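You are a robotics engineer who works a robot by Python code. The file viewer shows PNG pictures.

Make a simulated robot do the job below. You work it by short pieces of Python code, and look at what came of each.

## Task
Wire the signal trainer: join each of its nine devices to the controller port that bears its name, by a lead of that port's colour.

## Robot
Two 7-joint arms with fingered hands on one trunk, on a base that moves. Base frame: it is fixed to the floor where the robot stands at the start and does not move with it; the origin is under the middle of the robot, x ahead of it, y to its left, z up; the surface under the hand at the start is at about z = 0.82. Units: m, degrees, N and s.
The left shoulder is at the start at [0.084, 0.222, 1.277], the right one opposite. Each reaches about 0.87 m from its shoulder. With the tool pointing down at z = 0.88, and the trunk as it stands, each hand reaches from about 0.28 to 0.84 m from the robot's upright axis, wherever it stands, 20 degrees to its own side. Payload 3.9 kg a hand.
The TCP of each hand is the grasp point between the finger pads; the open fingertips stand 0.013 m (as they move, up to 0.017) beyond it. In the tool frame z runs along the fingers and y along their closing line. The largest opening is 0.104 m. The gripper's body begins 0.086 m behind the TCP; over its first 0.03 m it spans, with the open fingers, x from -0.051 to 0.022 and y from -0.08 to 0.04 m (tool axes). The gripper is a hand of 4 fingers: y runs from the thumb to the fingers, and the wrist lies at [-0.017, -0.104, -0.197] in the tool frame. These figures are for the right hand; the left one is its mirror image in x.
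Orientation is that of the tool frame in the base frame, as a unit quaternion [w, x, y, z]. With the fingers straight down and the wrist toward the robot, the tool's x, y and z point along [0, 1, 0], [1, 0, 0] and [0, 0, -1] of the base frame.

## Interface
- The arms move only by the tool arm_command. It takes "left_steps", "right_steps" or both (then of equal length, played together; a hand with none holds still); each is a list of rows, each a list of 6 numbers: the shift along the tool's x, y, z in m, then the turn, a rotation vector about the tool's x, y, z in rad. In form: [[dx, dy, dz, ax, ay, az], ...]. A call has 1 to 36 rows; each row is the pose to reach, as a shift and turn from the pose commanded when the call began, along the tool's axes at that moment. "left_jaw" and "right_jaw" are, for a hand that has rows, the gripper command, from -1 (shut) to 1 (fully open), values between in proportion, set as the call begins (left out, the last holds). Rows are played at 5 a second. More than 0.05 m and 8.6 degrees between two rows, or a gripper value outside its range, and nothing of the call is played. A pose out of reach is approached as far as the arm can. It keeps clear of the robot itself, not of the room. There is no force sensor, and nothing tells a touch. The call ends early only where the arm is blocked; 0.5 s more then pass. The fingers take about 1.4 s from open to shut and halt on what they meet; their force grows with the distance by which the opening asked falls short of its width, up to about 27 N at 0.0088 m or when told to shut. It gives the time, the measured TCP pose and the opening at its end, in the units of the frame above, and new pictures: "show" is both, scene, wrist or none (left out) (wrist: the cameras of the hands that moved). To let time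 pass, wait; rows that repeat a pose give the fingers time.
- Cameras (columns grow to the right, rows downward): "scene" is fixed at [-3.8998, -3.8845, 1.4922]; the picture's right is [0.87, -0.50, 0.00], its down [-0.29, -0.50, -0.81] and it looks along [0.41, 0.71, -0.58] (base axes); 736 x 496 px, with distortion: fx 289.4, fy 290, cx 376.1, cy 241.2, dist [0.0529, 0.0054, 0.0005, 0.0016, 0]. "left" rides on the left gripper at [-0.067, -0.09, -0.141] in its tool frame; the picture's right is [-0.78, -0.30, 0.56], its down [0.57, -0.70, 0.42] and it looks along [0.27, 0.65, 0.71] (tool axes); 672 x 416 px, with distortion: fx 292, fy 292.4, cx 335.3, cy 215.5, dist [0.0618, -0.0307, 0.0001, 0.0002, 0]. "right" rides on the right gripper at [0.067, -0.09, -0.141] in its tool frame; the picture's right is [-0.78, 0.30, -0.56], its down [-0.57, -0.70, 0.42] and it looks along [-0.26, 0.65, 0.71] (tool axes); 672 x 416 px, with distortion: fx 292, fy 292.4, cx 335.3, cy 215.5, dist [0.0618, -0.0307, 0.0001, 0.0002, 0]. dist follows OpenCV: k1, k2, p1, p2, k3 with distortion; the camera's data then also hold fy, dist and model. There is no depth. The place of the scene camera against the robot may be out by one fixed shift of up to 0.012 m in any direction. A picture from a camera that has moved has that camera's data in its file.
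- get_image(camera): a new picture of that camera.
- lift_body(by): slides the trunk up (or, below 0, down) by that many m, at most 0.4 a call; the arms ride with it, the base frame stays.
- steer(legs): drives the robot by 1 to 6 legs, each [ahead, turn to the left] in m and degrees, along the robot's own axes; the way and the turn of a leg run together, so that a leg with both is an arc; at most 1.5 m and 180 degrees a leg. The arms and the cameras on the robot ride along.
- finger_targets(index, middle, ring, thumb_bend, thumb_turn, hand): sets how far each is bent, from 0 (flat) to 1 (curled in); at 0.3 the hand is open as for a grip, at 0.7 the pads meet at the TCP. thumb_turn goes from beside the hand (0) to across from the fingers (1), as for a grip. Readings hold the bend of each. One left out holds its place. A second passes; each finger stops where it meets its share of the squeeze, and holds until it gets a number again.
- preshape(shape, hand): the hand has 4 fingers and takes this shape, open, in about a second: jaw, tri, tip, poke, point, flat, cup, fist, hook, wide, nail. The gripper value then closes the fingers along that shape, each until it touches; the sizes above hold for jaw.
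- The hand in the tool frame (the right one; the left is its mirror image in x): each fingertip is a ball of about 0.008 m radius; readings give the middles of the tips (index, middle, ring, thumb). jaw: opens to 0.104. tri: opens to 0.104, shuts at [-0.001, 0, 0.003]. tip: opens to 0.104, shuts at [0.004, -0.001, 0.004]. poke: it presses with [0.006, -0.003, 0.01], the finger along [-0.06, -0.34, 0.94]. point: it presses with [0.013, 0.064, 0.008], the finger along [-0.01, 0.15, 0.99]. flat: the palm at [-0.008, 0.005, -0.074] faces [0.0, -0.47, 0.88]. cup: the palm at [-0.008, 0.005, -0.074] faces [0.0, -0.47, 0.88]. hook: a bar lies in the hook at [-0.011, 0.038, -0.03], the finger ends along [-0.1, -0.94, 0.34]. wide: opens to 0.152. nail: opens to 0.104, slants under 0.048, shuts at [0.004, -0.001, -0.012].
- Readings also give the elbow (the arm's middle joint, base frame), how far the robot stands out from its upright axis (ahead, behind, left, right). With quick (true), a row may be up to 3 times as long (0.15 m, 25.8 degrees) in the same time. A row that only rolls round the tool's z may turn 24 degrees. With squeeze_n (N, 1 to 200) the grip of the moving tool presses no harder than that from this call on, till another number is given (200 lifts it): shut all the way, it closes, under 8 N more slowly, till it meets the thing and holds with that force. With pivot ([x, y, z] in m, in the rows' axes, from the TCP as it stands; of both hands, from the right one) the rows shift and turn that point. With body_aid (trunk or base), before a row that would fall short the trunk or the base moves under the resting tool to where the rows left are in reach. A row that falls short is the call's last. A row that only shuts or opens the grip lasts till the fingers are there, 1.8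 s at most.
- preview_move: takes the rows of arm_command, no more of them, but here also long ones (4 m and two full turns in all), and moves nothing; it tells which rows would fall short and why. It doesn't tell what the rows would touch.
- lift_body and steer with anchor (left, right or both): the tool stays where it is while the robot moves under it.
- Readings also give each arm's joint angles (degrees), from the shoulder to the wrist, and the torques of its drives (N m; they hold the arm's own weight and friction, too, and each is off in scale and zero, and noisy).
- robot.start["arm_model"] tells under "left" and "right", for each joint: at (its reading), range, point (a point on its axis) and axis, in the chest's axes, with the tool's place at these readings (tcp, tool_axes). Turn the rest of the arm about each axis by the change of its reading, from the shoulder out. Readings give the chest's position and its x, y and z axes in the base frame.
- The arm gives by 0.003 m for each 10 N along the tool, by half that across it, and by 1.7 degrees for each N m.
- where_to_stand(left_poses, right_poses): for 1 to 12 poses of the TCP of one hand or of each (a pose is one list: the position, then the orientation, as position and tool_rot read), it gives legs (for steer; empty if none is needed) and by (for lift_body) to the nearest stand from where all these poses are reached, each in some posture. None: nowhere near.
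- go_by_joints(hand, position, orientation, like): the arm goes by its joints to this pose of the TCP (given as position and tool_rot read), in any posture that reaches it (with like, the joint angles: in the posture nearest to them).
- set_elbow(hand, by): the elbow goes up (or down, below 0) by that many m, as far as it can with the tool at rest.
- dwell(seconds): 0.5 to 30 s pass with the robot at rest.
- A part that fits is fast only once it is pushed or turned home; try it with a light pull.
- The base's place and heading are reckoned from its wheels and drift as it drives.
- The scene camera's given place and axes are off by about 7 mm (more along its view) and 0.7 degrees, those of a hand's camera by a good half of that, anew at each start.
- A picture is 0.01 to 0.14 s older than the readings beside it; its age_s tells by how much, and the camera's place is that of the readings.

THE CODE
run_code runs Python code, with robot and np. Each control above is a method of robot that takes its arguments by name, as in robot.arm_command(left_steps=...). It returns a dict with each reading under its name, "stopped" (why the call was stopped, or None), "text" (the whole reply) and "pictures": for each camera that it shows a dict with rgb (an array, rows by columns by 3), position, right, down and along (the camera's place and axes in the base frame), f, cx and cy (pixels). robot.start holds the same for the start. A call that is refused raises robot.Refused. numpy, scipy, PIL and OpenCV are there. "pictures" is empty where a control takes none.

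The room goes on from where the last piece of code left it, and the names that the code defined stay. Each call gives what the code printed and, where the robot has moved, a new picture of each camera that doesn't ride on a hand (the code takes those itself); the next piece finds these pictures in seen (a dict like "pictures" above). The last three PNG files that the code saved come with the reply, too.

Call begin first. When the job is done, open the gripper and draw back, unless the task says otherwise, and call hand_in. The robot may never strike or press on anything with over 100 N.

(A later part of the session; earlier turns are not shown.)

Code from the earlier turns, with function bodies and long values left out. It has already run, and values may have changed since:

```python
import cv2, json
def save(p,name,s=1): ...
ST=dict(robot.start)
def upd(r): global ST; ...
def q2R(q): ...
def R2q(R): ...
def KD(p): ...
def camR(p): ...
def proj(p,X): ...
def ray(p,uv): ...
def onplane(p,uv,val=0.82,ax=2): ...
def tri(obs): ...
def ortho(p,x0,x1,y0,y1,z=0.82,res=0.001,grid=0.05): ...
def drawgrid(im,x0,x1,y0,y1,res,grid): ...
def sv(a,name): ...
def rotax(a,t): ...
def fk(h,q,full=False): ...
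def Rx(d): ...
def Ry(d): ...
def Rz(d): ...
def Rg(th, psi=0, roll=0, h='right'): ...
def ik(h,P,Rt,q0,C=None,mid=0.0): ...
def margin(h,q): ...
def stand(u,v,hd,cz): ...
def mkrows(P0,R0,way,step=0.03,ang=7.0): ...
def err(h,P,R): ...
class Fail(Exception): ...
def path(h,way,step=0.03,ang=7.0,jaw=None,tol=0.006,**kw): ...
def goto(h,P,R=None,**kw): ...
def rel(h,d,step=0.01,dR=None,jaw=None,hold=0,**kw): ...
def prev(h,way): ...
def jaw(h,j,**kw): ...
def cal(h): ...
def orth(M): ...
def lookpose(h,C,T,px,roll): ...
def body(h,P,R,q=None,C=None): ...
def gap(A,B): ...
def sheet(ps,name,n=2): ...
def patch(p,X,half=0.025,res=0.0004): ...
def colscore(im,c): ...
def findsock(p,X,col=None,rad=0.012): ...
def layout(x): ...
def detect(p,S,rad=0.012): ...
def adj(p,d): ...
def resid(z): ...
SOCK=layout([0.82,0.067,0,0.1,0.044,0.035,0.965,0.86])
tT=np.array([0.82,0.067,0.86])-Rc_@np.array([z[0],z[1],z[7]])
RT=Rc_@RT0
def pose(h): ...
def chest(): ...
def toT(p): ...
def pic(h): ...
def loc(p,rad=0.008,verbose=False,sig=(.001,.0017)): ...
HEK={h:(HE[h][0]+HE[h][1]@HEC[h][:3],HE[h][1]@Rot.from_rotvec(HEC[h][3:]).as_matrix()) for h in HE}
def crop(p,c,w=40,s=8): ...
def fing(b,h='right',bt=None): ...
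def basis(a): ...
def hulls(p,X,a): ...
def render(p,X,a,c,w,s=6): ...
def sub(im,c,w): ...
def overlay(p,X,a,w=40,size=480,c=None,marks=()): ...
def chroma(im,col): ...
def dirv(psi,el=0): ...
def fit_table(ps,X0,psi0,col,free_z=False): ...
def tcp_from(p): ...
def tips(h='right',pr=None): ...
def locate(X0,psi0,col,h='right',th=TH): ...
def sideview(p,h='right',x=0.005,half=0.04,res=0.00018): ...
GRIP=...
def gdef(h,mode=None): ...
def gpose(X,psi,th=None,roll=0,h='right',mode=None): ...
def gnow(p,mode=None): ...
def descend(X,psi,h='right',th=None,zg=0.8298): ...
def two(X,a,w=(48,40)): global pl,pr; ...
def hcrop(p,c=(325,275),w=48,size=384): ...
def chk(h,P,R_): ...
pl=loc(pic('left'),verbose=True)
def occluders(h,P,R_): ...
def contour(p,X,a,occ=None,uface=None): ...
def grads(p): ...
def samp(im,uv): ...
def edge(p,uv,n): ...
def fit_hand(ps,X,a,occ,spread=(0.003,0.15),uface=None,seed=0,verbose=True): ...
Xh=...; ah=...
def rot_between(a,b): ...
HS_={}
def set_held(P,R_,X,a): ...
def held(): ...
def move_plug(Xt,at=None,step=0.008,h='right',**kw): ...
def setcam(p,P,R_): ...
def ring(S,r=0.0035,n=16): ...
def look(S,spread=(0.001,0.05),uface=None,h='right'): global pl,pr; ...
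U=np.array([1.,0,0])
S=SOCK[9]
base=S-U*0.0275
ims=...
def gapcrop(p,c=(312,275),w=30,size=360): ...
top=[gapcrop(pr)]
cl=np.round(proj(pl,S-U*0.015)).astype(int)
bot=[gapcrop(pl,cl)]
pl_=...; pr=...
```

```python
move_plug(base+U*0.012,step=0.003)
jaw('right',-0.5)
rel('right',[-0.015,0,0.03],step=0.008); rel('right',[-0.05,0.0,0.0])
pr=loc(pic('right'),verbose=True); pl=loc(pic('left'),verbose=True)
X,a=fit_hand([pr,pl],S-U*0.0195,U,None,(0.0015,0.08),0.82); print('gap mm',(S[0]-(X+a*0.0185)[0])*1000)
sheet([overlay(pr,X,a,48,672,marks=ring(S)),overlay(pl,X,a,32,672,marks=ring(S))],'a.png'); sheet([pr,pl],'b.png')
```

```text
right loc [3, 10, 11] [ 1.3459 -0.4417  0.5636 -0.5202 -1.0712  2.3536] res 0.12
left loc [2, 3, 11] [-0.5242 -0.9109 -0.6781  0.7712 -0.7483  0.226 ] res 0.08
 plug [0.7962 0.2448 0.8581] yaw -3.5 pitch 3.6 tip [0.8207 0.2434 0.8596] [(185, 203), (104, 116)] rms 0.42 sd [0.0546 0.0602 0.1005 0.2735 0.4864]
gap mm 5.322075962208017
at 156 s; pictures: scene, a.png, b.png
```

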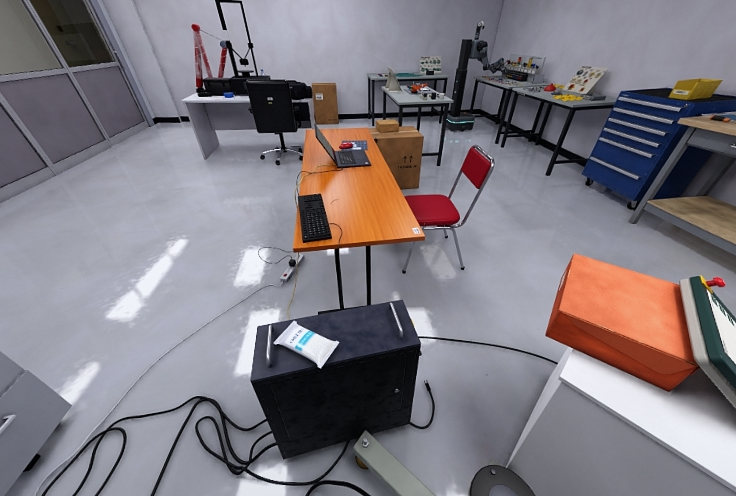

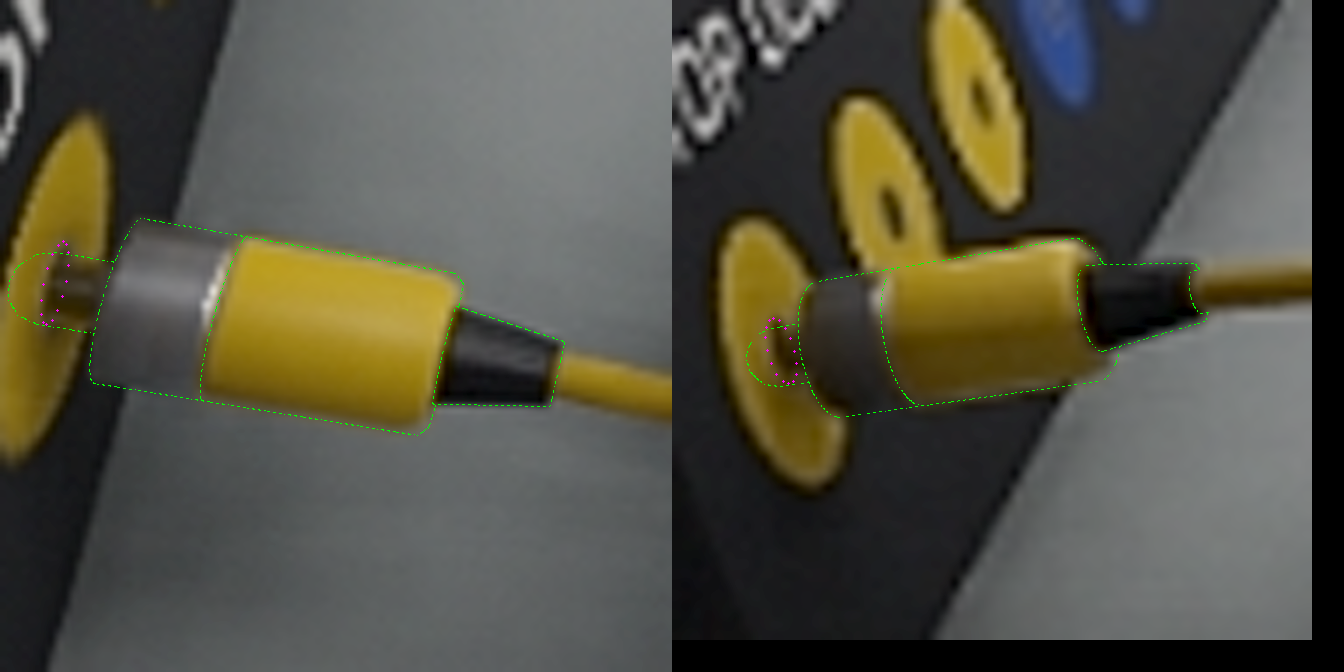

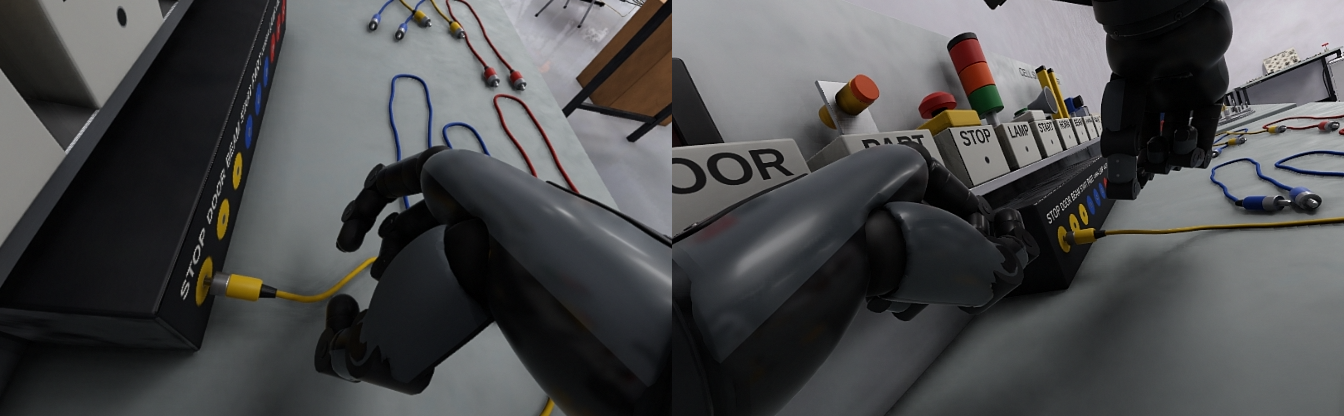

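```python
def move_g(Gt,step=0.008,h='right',R2=None,**kw):
    R2=HS_['R'] if R2 is None else R2; P2=np.array(Gt)-R2@gdef(h)[0]
    rows=mkrows(HS_['P'],HS_['R'],[(P2,R2)],step,3.0)
    r=upd(robot.arm_command(**{h+'_steps':rows},**kw))
    if r['stopped']: print('STOPPED',r['stopped'])
    HS_.update(P=P2,R=R2); return r
HS_['P'],HS_['R']=tcp_from(pr)
Gt=X-a*0.0175+[0,0,0.0012]
move_g(Gt+[0,0,0.025]); move_g(Gt)
pr=pic('right'); pl_=pic('left'); top=[hcrop(pr,(330,275),45,360)]; bot=[gapcrop(pl_,cl)]; print(ST['right_joint torques'])
jaw('right',-1,squeeze_n=14)
pr=pic('right'); pl_=pic('left'); top.append(hcrop(pr,(330,275),45,360)); bot.append(gapcrop(pl_,cl)); print(ST['right_joint torques'],ST['right_width'],ST['right_fingertips'][0],ST['right_fingertips'][3])
for d in (0.004,0.008):
    move_g(Gt+U*d+(np.array([0,S[1],S[2]+0.001])-Gt*[0,1,1]),step=0.002); pr=pic('right'); pl_=pic('left'); top.append(hcrop(pr,(330,275),45,360)); bot.append(gapcrop(pl_,cl)); print(d,ST['right_joint torques'],ST['right_width'],ST['right_fingertips'][0],ST['right_fingertips'][3])
sheet(top+bot,'a.png',4)
```

```text
[14.33, 0.35, 1.88, 7.19, -1.36, -0.12, -0.03]
[15.23, -0.89, 1.26, 7.66, -1.3, 0.22, -0.08] 0.0012 [0.0076, 0.0051, -0.012] [0.0011, -0.0136, -0.0125]
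0.004 [18.5, -0.1, 1.48, 8.07, -1.74, 1.32, 0.03] 0.0 [0.0076, 0.0058, -0.011] [-0.0011, -0.0107, -0.0132]
0.008 [20.19, -0.57, 1.62, 9.27, -2.04, 2.35, 0.07] 0.0 [0.0076, 0.0058, -0.011] [-0.0011, -0.0107, -0.0132]
at 163 s; pictures: scene, a.png
```

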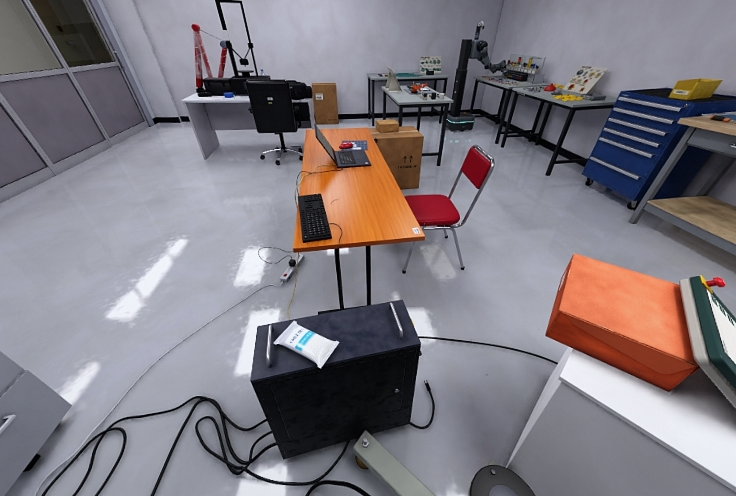

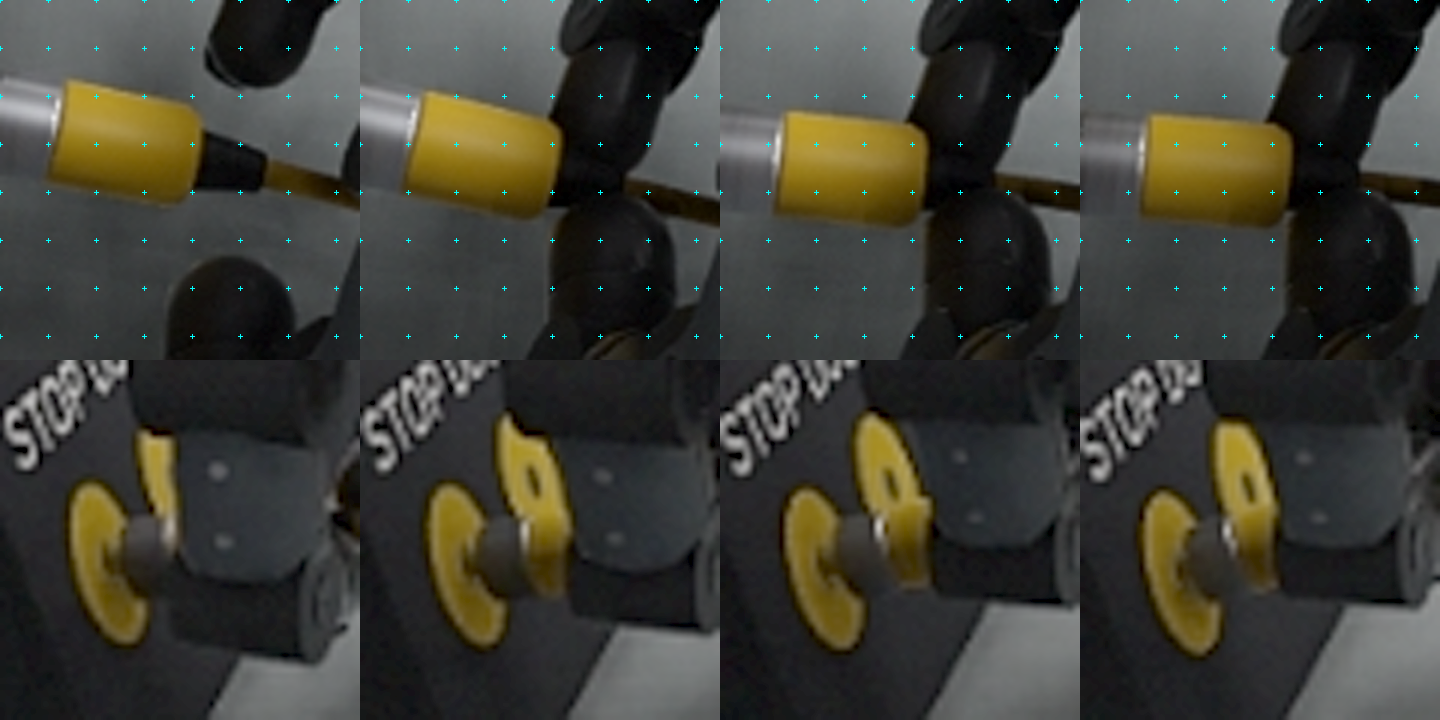

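```python
def seated_view(p,S,gap_=0.0,w=30,size=360):
    return overlay(p,S-U*(0.0185+gap_),U,w,size,np.round(proj(p,S-U*0.012)).astype(int),ring(S,0.0142,24))
top=[];bot=[]
Gb=np.array([Gt[0],S[1],S[2]+0.001])
for d in (0.008,0.011,0.014,0.017):
    if d>0.008: move_g(Gb+U*d,step=0.002)
    pr=pic('right'); pl_=loc(pic('left'),verbose=True,sig=(.002,.004)); top.append(hcrop(pr,(315,275),45,360)); bot.append(seated_view(pl_,S)); print(d,ST['right_joint torques'],ST['right_width'],ST['right_fingertips'][0],ST['right_fingertips'][3])
sheet(top+bot,'a.png',4)
```

```text
left loc [2, 3] [ 0.0645  0.0381 -0.0763 -1.8804  0.5633  1.1194] res 0.03
0.008 [20.19, -0.57, 1.62, 9.27, -2.04, 2.35, 0.07] 0.0 [0.0076, 0.0058, -0.011] [-0.0011, -0.0107, -0.0132]
left loc [2, 3] [ 0.0339  0.0905 -0.0636 -1.9412  0.5104  1.0907] res 0.03
0.011 [21.0, 0.18, 2.12, 8.69, -2.22, 1.92, 0.11] 0.0 [0.0076, 0.0058, -0.011] [-0.0011, -0.0107, -0.0132]
left loc [2, 3] [-0.0055  0.0046 -0.0475 -2.1116  0.4125  1.1984] res 0.04
0.014 [22.73, -0.51, 2.12, 9.55, -2.44, 2.8, 0.19] 0.0 [0.0076, 0.0058, -0.011] [-0.0019, -0.011, -0.0144]
left loc [2, 3] [-1.1103 -0.6711 -0.4558 -1.6719 -0.1236  1.6018] res 0.05
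0.017 [25.13, 0.01, 2.49, 10.03, -2.75, 3.49, 0.23] 0.0 [0.0076, 0.0058, -0.011] [-0.0019, -0.011, -0.0144]
at 165 s; pictures: scene, a.png
```

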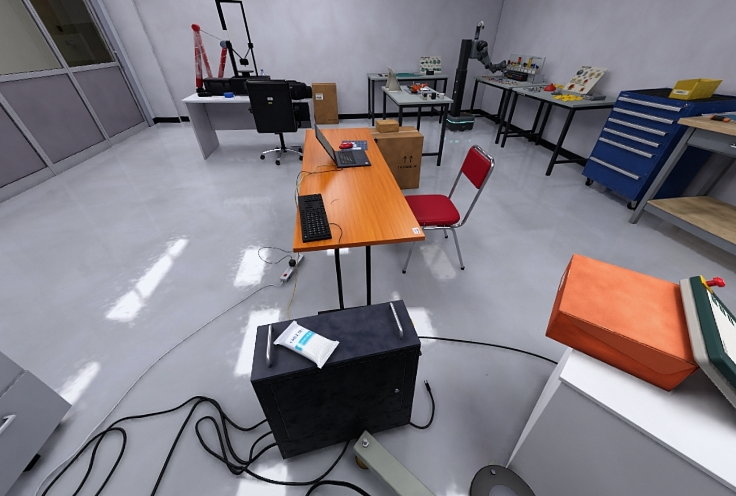

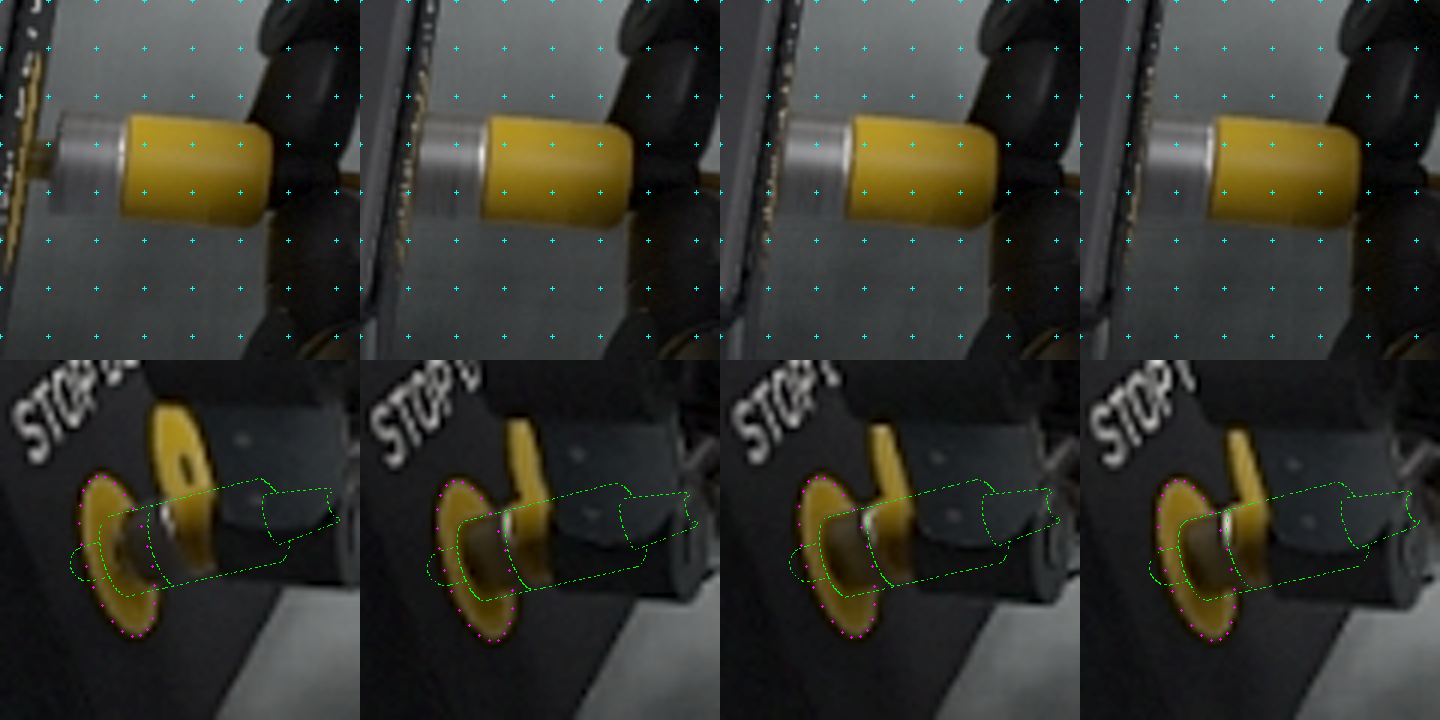

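```python
top=[];bot=[]
for d in (0.006,0.003,0.001):
    move_g(Gb+U*d,step=0.003)
    pr=pic('right'); pl_=loc(pic('left'),sig=(.002,.004)); top.append(hcrop(pr,(315,275),45,360)); bot.append(seated_view(pl_,S)); print(d,ST['right_joint torques'],ST['right_width'])
move_g(Gb+U*0.005,step=0.003); jaw('right',-0.5)
rel('right',[-0.005,0,0.03],step=0.008); rel('right',[-0.04,0.0,0.0])
pr=loc(pic('right'),verbose=True); pl=loc(pic('left'),verbose=True)
X,a=fit_hand([pr,pl],S-U*0.0195,U,None,(0.0015,0.08),0.82); print('gap mm',(S[0]-(X+a*0.0185)[0])*1000)
top.append(seated_view(pr,S,w=45)); bot.append(seated_view(pl,S)); sheet(top+bot,'a.png',4)
```

```text
0.006 [17.09, -0.58, 1.57, 8.23, -1.58, 0.38, -0.1] 0.0
0.003 [14.28, -1.39, 1.07, 7.79, -1.29, -0.5, -0.17] 0.0
0.001 [12.28, -1.02, 0.93, 6.7, -1.01, -1.27, -0.24] 0.0
right loc [10] [ 1.6617 -0.8007  0.3465  0.3705  0.6026  0.1374] res 0.01
left loc [2, 3] [-0.5936  0.0102  0.1889 -0.409  -0.8693 -0.0175] res 0.04
 plug [0.8013 0.2433 0.8607] yaw -0.3 pitch -1.8 tip [0.8258 0.2432 0.8599] [(178, 182), (87, 99)] rms 0.57 sd [0.0639 0.0629 0.1153 0.3056 0.5979]
gap mm 0.2462075896844107
at 172 s; pictures: scene, a.png
```

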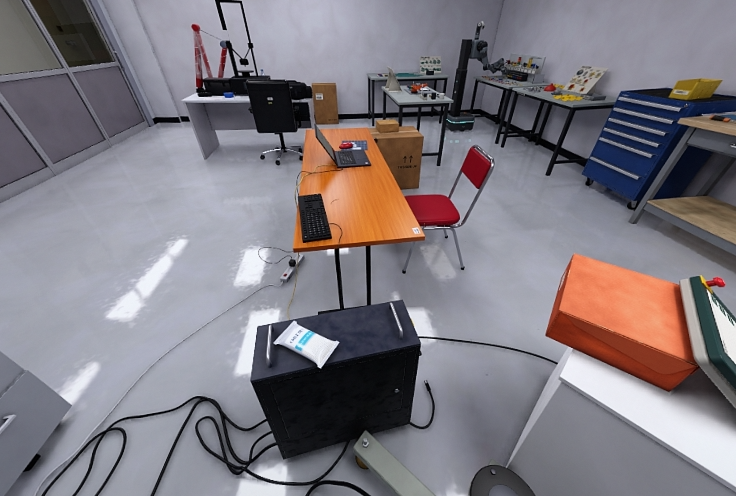

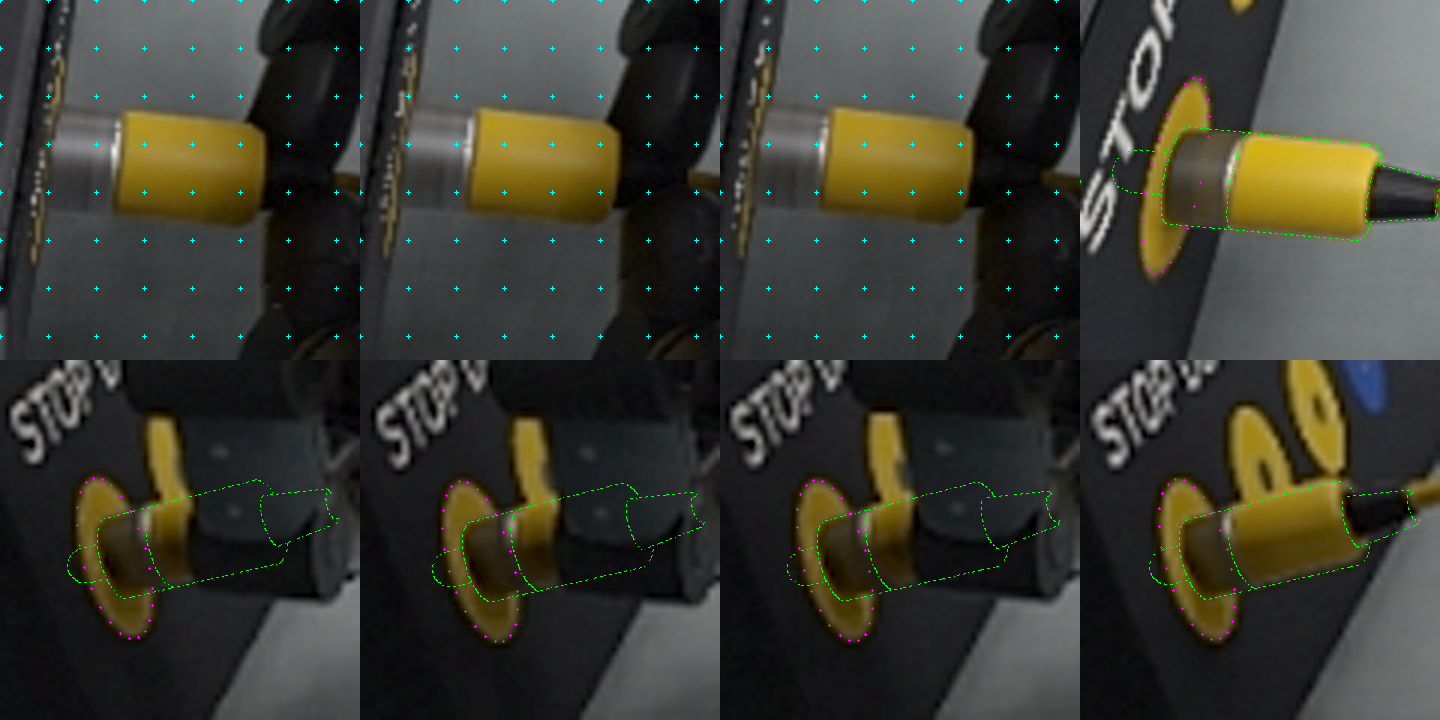

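```python
HM=np.ones((416,672),np.uint8); cv2.fillPoly(HM,[np.array([(328,235),(345,195),(372,168),(432,140),(460,143),(550,175),(672,235),(672,416),(500,416),(480,335),(440,395),(380,405),(310,370),(310,320),(322,285)])],0)
MASK={'right':HM,'left':HM[:,::-1].copy()}
def mosaic(ps,x0=0.39,x1=0.87,y0=-0.58,y1=0.72,res=0.0009,z=0.824):
    xs=np.arange(x1,x0,-res); ys=np.arange(y1,y0,-res)
    W=np.stack(list(np.meshgrid(xs,ys,indexing='ij'))+[np.full((len(xs),len(ys)),z)],-1)
    out=np.zeros(W.shape,np.uint8); best=np.zeros(W.shape[:2])
    for p in ps:
        uv=proj(p,W).astype(np.float32); im=cv2.remap(p['rgb'],uv[...,0],uv[...,1],cv2.INTER_CUBIC)
        ok=cv2.remap(MASK[p['h']],uv[...,0],uv[...,1],cv2.INTER_NEAREST)>0
        d=W-p['position']; dist=np.linalg.norm(d,axis=2); q=(-d[...,2]/dist)/dist*ok
        if 'other' in p:
            dn=d/dist[...,None]
            for B in p['other']:
                w=B[:3]-p['position']; t=dn@w; q=q*~((t>0)&(w@w-t*t<(B[3]+0.012)**2))
        m=q>best; out[m]=im[m]; best[m]=q[m]
    out=(255*(out/255.)**0.8).astype(np.uint8); drawgrid(out,x0,x1,y0,y1,res,0.05); return out
def spic(h):
    o='left' if h=='right' else 'right'; p=loc(pic(h)); p['other']=body(o,*pose(o),ST[o+'_joint angles']); return p
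LPARK=(np.array([0.56,0.74,1.02]),Rg(15,-90,0,'left'))
def park_left():
    P,R_=pose('left')
    if P[0]>0.72: goto('left',[0.72,P[1]+0.02,max(P[2]+0.02,0.93)])
    goto('left',*LPARK,step=0.04,ang=8)
def survey(vs=(0.35,0.1,-0.15,-0.35),u=0.55,z=1.0,name='m.png',**kw):
    global SV
    SV=[spic('left')]
    for v in vs:
        goto('right',[u,v,z],Rg(0,90),step=0.04,ang=8); SV.append(spic('right'))
    sv(mosaic(SV,**kw),name)
rel('right',[-0.04,0,0.05],step=0.02); park_left(); print(ST['left_joint angles'])
survey(); print(ST['right_joint angles'])
```

```text
[16.0, 130.7, -57.1, 139.0, -35.5, -2.3, 158.0]
off target (np.float64(0.01682985396938899), np.float64(11.02271816180538)) [0.5631 0.3417 0.9935] [-11.2, 15.8, -43.4, 143.9, -26.0, -99.2, 46.5] time: 180.3
left_position: [0.7941, 0.4877, 1.0199]
left_tool_rot: [0.075, 0.821, 0.555, -0.109]
left_width: 0.0002
left_shape: fist
left_bend: [0.99, 1.0, 1.0, 0.85, 0.84]
left_fingertips: [[-0.0082, -0.0056, -0.0548], [0.011, -0.0062, -0.0557], [0.0298, -0.0105, -0.0618], [-0.0211, 0.0172, -0.0191
Traceback (most recent call last):
  File "code35", line 32, in <module>
    survey(); print(ST['right_joint angles'])
    ~~~~~~^^
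  File "code35", line 29, in survey
    goto('right',[u,v,z],Rg(0,90),step=0.04,ang=8); SV.append(spic('right'))
    ~~~~^^^^^^^^^^^^^^^^^^^^^^^^^^^^^^^^^^^^^^^^^^
  File "code7", line 28, in goto
    def goto(h,P,R=None,**kw): return path(h,[(P,pose(h)[1] if R is None else R)],**kw)
                                      ~~~~^^^^^^^^^^^^^^^^^^^^^^^^^^^^^^^^^^^^^^^^^^^^^
  File "code7", line 26, in path
    if e[0]>tol or e[1]>3: print('off target',e,pose(h)[0],ST[h+'_joint angles'],r['text'][:300]); raise Fail('off')
                                                                                                   ^^^^^^^^^^^^^^^^^
Fail: off
at 180 s; pictures: scene
```

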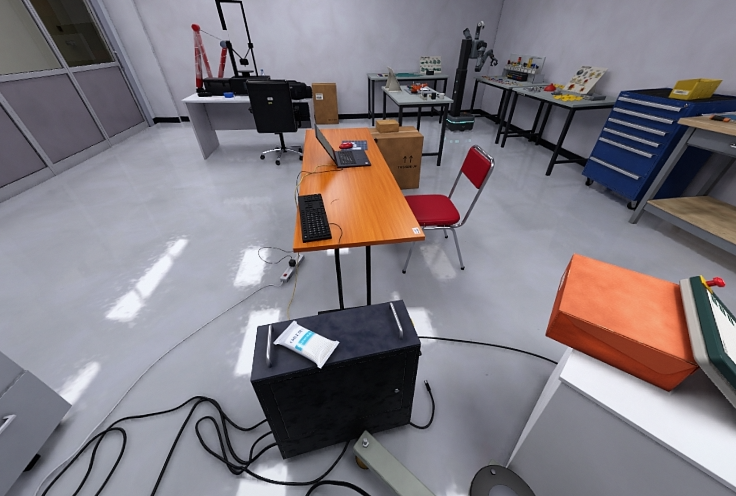

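```python
print(ST['left_elbow'],chest()[0])
c0,Rc0=chest()
def best_ik(h,P,R_,C=None,seeds=([30,20,0,80,0,-60,90],[0,30,-40,110,0,-60,60])):
    out=[]
    for s in seeds:
        q,e=ik(h,P,R_,s,C,0.2); out.append((e>0.003,-margin(h,q),q,e))
    out.sort(key=lambda t:t[:2]); return out[0][2],out[0][3]
for cz in (1.27,1.34,1.41):
    C=(np.array([c0[0],c0[1],cz]),Rc0); print(cz)
    for nm,(P,R_) in dict(port2=gpose([.80,.2,.86],0,28,20),port9=gpose([.80,-.11,.86],0,28,20),Y2=gpose([.545,.50,.83],88),Y2h=gpose([.545,.46,.88],88),R1=gpose([.57,.59,.83],88),R2=gpose([.49,.17,.83],95),Y3=gpose([.6,-.26,.83],130),B3=gpose([.69,-.21,.83],70),dev1=gpose([.835,.467,.965],0,28,20),dev3=gpose([.835,.267,.965],0,28,20),dev6=gpose([.835,-.033,.965],0,28,20)).items():
        q,e=best_ik('right',P,R_,C); print('   ',nm,np.round(q).astype(int),int(margin('right',q)),round(e,3))
```

```text
[0.5499, 0.7677, 1.4442] [0.181  0.4519 1.2714]
1.27
    port2 [ 18  -1  -1  83 -18 -88 124] 21 0.0
    port9 [ 30  21  30  56  -6 -72  92] 42 0.0
    Y2 [-12  17 -58 112 -28 -64  89] 31 0.0
    Y2h [-17  19 -53 125 -24 -69  80] 18 0.0
    R1 [  2   6 -65  98 -26 -69  97] 29 0.0
    R2 [-44  78 -24 123 -20 -13 112] 21 0.0
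    Y3 [ 29  62   0  15  90 -89 -76] 12 0.087
    B3 [ 10  51  14  48  72 -51  -4] 45 0.0
    dev1 [  44  -14  -19   62  -15 -102  151] 9 0.0
    dev3 [  31   -8    0   82  -24 -101  124] 14 0.0
    dev6 [ 47   4  50  67 -34 -83  83] 26 0.0
1.34
    port2 [ 17  -1  -2  72 -18 -77 128] 22 0.0
    port9 [ 31  23  26  40  -3 -59  96] 37 0.0
    Y2 [-12  16 -57  99 -31 -53  95] 38 0.0
    Y2h [-15  23 -55 114 -26 -58  89] 30 0.0
    R1 [  2   5 -65  85 -30 -59 104] 28 0.0
    R2 [-36  63 -31 112 -11 -12  92] 29 0.0
    Y3 [ 28  57   0  11  89 -84 -80] 8 0.114
    B3 [ 23  51  -1  22  90 -42 -22] 20 0.015
    dev1 [ 42 -14 -22  53 -14 -92 154] 9 0.0
    dev3 [ 27  -4  -4  76 -20 -92 130] 18 0.0
    dev6 [ 36  10  35  62 -19 -78  94] 32 0.0
1.41
    port2 [ 20  -2   1  55 -22 -64 131] 20 0.0
    port9 [ 44  41 -87  22  90 -31 118] 20 0.007
    Y2 [-11  11 -55  83 -38 -41 101] 33 0.0
    Y2h [-15  19 -53  99 -30 -47  93] 42 0.0
    R1 [  3   2 -64  67 -35 -47 113] 24 0.0
    R2 [-31  49 -32  99   1  -9  71] 34 0.0
    Y3 [ 15  53   4  26  91 -78 -75] 24 0.148
    B3 [ 14  44   0  33  87 -36 -18] 31 0.07
    dev1 [ 44 -15 -22  39 -13 -80 159] 8 0.0
    dev3 [ 26  -4  -6  66 -19 -82 134] 19 0.0
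    dev6 [ 34  13  30  51 -15 -67  99] 35 0.0
at 180 s; pictures: none, as the robot has not moved
```

```python
def toB(P,R_): return [float(x) for x in RT.T@(np.array(P)-tT)],R2q(RT.T@R_)
def gbj(h,P,R_,like=None):
    p,q=toB(P,R_); kw={} if like is None else {'like':[float(x) for x in like]}
    r=upd(robot.go_by_joints(hand=h,position=p,orientation=q,**kw))
    if r['stopped']: print('STOPPED',r['stopped']); raise Fail(r['stopped'])
    return r
def lpark():
    c,Rc=chest(); return c*[1,1,0]+Rc@np.array([0.48,0.33,0])+[0,0,1.03],Rc@Rg(15,-90,0,'left')
P,R_=lpark(); q,e=ik('left',P,R_,[10,30,-20,120,20,-60,40],None,0.1); print(q,e)
goto('left',P,R_); print(ST['left_joint angles'],ST['left_elbow'])
r=upd(robot.set_elbow(hand='left',by=-0.3)); print(r['stopped'],ST['left_joint angles'],ST['left_elbow'])
def survey(pts,name='m.png',**kw):
    global SV
    SV=[spic('left')]
    for u,v in pts:
        goto('right',[u,v,0.99],Rg(0,90),step=0.04,ang=8); SV.append(spic('right'))
    sv(mosaic(SV,**kw),name)
survey([(0.64,0.35),(0.62,0.15),(0.56,-0.05),(0.55,-0.25)]); print(ST['right_joint angles'])
```

```text
[-15.2526  63.6682   9.8649 132.0835  59.7671 -63.2291  35.5682] 2.5046257334450998e-16
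[-12.5, 126.0, -23.9, 119.0, -19.7, 6.7, 150.8] [0.5928, 0.7654, 1.4266]
None [-13.0, 127.9, -24.9, 122.8, 0.1, 3.0, 131.7] [0.5933, 0.7574, 1.4348]
[-11.0, 48.6, 49.3, 84.7, 64.4, -82.6, -35.9]
at 191 s; pictures: scene, m.png
```

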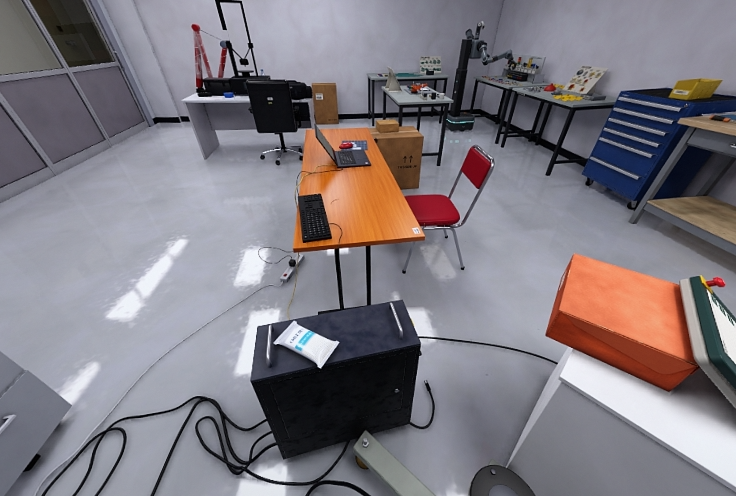

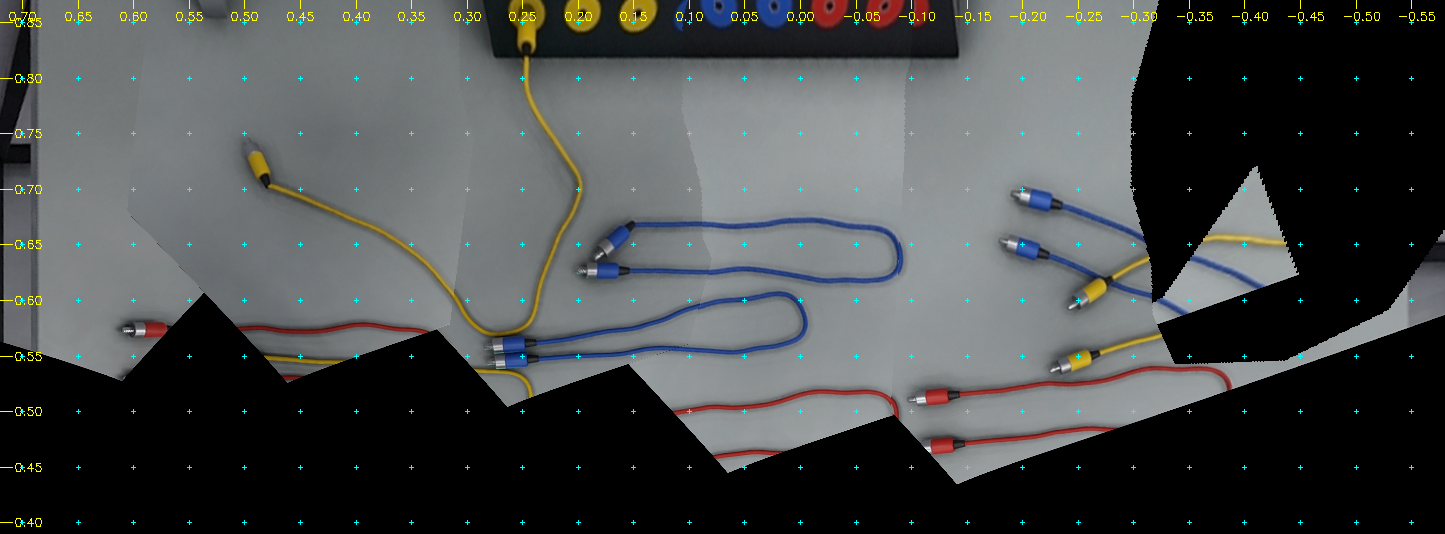

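```python
P,R_=lpark(); gbj('left',P,R_,like=[0,45,-15,125,40,-65,45]); print(ST['left_joint angles'],ST['left_elbow'])
TH=28
path('right',[([0.62,0.1,0.97],Rg(10,90)),gpose([0.58,0.38,0.92],88),gpose([0.515,0.455,0.88],88)],step=0.04,ang=8); print(ST['right_joint angles'])
pr=spic('right'); pl=spic('left'); sheet([pr,pl],'a.png'); sv(mosaic([pr,pl],0.4,0.8,0.2,0.7,0.0005),'m.png')
```

```text
[-16.9, 67.1, 10.4, 132.3, 61.3, -60.6, 37.1] [0.5357, 0.8126, 1.1637]
[-32.0, 12.8, -49.9, 128.5, -28.1, -60.4, 68.6]
at 200 s; pictures: scene, a.png, m.png
```

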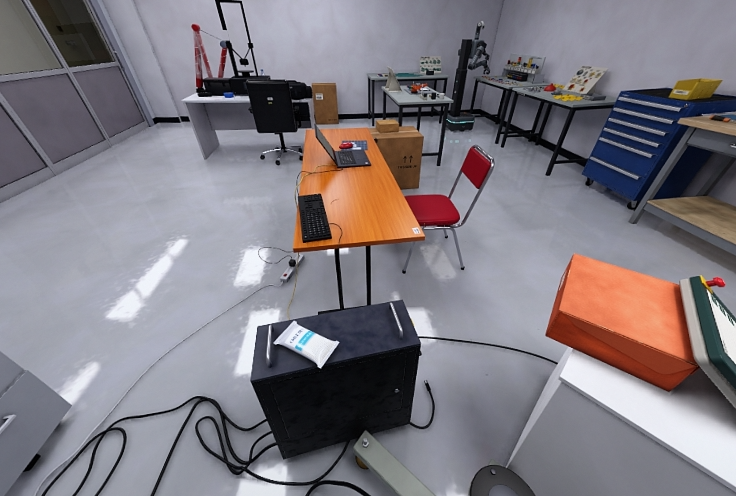

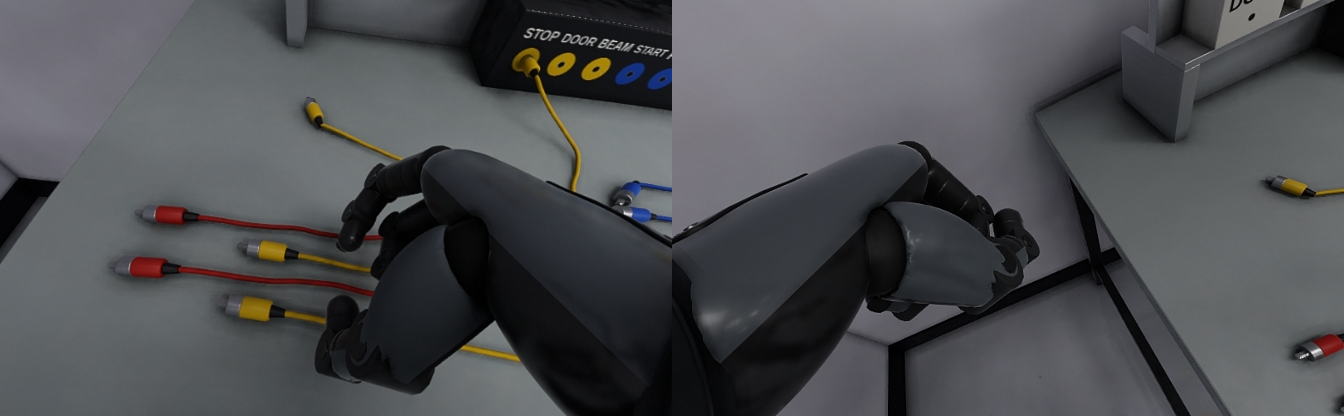

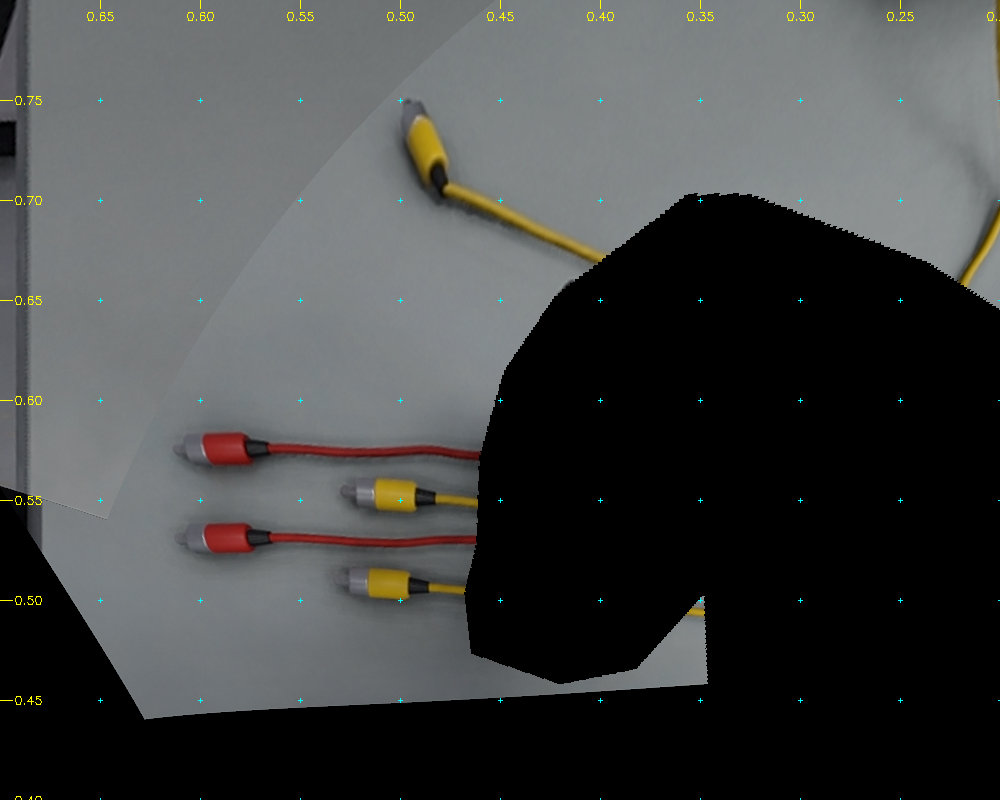

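```python
def pick(X0,psi0,col,h='right',op=-0.55,s=-0.001,lat=0.0,sq=8,hover=True,th=None,zg=0.8296,close=True):
    global PK
    th=TH if th is None else th
    if ST[h+'_shape']!='nail': upd(robot.preshape(shape='nail',hand=h))
    a=dirv(psi0)
    if hover: goto(h,*gpose(np.array([X0[0],X0[1],0.872])-0.04*a,psi0,th,0,h),jaw=op)
    else: jaw(h,op)
    p=loc(pic(h)); X,a,psi=fit_table([p],(X0[0],X0[1],0.8268),psi0,col); ims=[overlay(p,X,a,40,360)]
    HS_['P'],HS_['R']=tcp_from(p); R2=gpose(X,psi,th,0,h)[1]; n=np.array([-a[1],a[0],0])
    Gt=X+a*s+n*lat
    move_g([Gt[0],Gt[1],0.846],0.015,h,R2)
    p=loc(pic(h)); P,R_=tcp_from(p); HS_['P']=(HS_['P']+P)/2; p=setcam(p,HS_['P'],HS_['R'])
    try:
        X2,a2,psi2=fit_table([p],X,psi,col)
        if np.linalg.norm(X2-X)<0.004: Gt=Gt+(X2-X); X=X2
        else: print('second fit differs',X2-X)
    except Fail as e: print('no second fit')
    ims.append(overlay(p,X,a,60,360,(325,290))); print('plug at',X,'psi %.1f'%psi)
    move_g([Gt[0],Gt[1],0.838],0.008,h); move_g([Gt[0],Gt[1],zg],0.004,h)
    ims.append(hcrop(pic(h),(335,272),45,360)); print('down',ST[h+'_joint torques'],ST[h+'_joint angles'])
    PK=dict(X=X,a=a,psi=psi,ims=ims,h=h,col=col)
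    if close: finish_pick(sq)
    else: sheet(ims,'a.png',4)
def finish_pick(sq=8):
    h=PK['h']; jaw(h,-1,squeeze_n=sq); w=ST[h+'_width']
    rel(h,[0,0,0.015],step=0.005); PK['ims'].append(hcrop(pic(h),(335,272),45,360)); print('width',w,ST[h+'_width'],ST[h+'_fingertips'][0],ST[h+'_fingertips'][3])
    sheet(PK['ims'],'a.png',4)
pick((0.5085,0.506),87,'y',op=-0.6,lat=0.001)
```

```text
plug at [0.5076 0.506  0.8268] psi 85.5
down [0.09, -3.95, -1.71, 6.53, -0.85, 0.37, -0.09] [-25.3, 12.4, -56.8, 113.6, -37.4, -57.0, 87.4]
width 0.0081 0.0077 [0.0083, 0.0093, -0.0122] [-0.0003, -0.014, -0.0132]
at 206 s; pictures: scene, a.png
```

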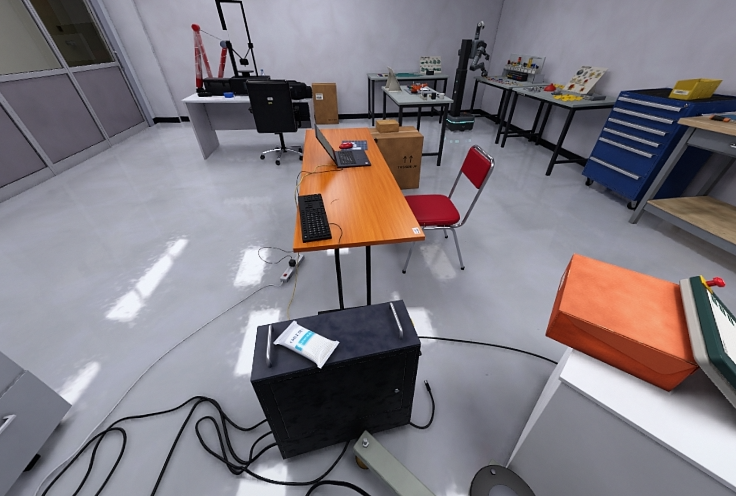

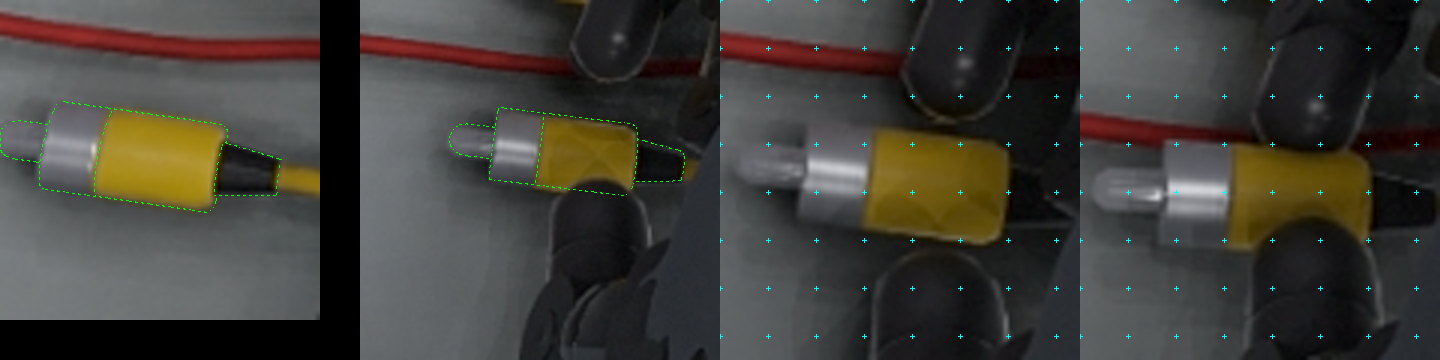

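```python
def carry(way,h='right',wmin=0.0062,step=0.015,ang=5):
    ims=[hcrop(pic(h),(335,272),45,288)]; ok=True
    for w in way:
        goto(h,*gpose(w[0],w[1],w[3] if len(w)>3 else None,w[2],h),step=step,ang=ang); p=pic(h); ims.append(hcrop(p,(335,272),45,288)); print(w[0],ST[h+'_width'],np.round(ST[h+'_joint angles']).astype(int))
        if ST[h+'_width']<wmin: ok=False; print('WIDTH LOW'); break
    sheet(ims,'c.png',min(5,len(ims))); return ok
def observe(S,off=(-0.09,0.27,0.06),px=(420,230),roll=20):
    T=S-[0.04,0,0]; P,R_=lookpose('left',T+off,T,px,roll); print('obs',P,chk('left',P,R_))
    P0=pose('left')[0]
    if np.linalg.norm(P0-P)>0.15: goto('left',P+[-0.06,0.04,0.05],R_,step=0.04,ang=8)
    goto('left',P,R_)
def measure(h='right',spread=(0.003,0.15)):
    global pr,pl
    o='left' if h=='right' else 'right'
    pr=loc(pic(h),verbose=True); pl=loc(pic(o),verbose=True); P,R_=tcp_from(pr); g,yw=gdef(h); Rg_=R_@Rz(-yw); sx=1 if h=='right' else -1
    a=Rg_@np.array([sx*np.cos(np.radians(TH)),0,np.sin(np.radians(TH))]); dn=Rg_@np.array([-sx*np.sin(np.radians(TH)),0,np.cos(np.radians(TH))])
    X0=P+R_@g+dn*0.0035; occ=occluders(h,P,R_)
    X,a2=fit_hand([pr,pl],X0,a,occ,spread); print('  in grip (along,side,down) mm',np.array([a,np.cross(dn,a),dn])@(X-P-R_@g)*1000,'angles',np.degrees([a2@np.cross(dn,a),a2@dn]))
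    set_held(P,R_,X,a2); sheet([overlay(pr,X,a2,56,672),overlay(pl,X,a2,42,672)],'a.png'); sheet([pr,pl],'b.png'); return X,a2
S=SOCK[10]
if carry([([0.53,0.46,0.89],80,0),([0.60,0.37,0.94],55,5),([0.68,0.27,0.94],25,15),([0.745,0.205,0.90],0,20),([0.748,0.199,0.864],0,20)]):
    observe(S); measure()
```

```text
[0.53, 0.46, 0.89] 0.0078 [-26  13 -53 126 -34 -67  82]
[0.6, 0.37, 0.94] 0.0078 [-14  12 -41 130 -26 -88  95]
[0.68, 0.27, 0.94] 0.0078 [  -1   12  -24  122  -11 -102  114]
[0.745, 0.205, 0.9] 0.0078 [   8   12  -15  103   -6 -100  134]
[0.748, 0.199, 0.864] 0.0078 [  8  12 -15  97  -6 -94 135]
obs [0.7952 0.3297 0.8764] zmin 0.854 umax 0.854 gap 0.074
left loc [2, 3, 4, 11, 12] [-1.8253 -0.5302 -0.3429 -0.785  -0.6859  1.0076] res 0.07
 plug [0.7526 0.2043 0.8598] yaw 2.7 pitch 3.9 tip [0.777  0.2055 0.8615] [(167, 194), (82, 126)] rms 0.55 sd [0.0608 0.0471 0.0797 0.1799 0.3609]
  in grip (along,side,down) mm [ 1.364  -0.2387  5.738 ] angles [-4.0102 -2.9454]
at 219 s; pictures: scene, c.png, a.png, b.png
```

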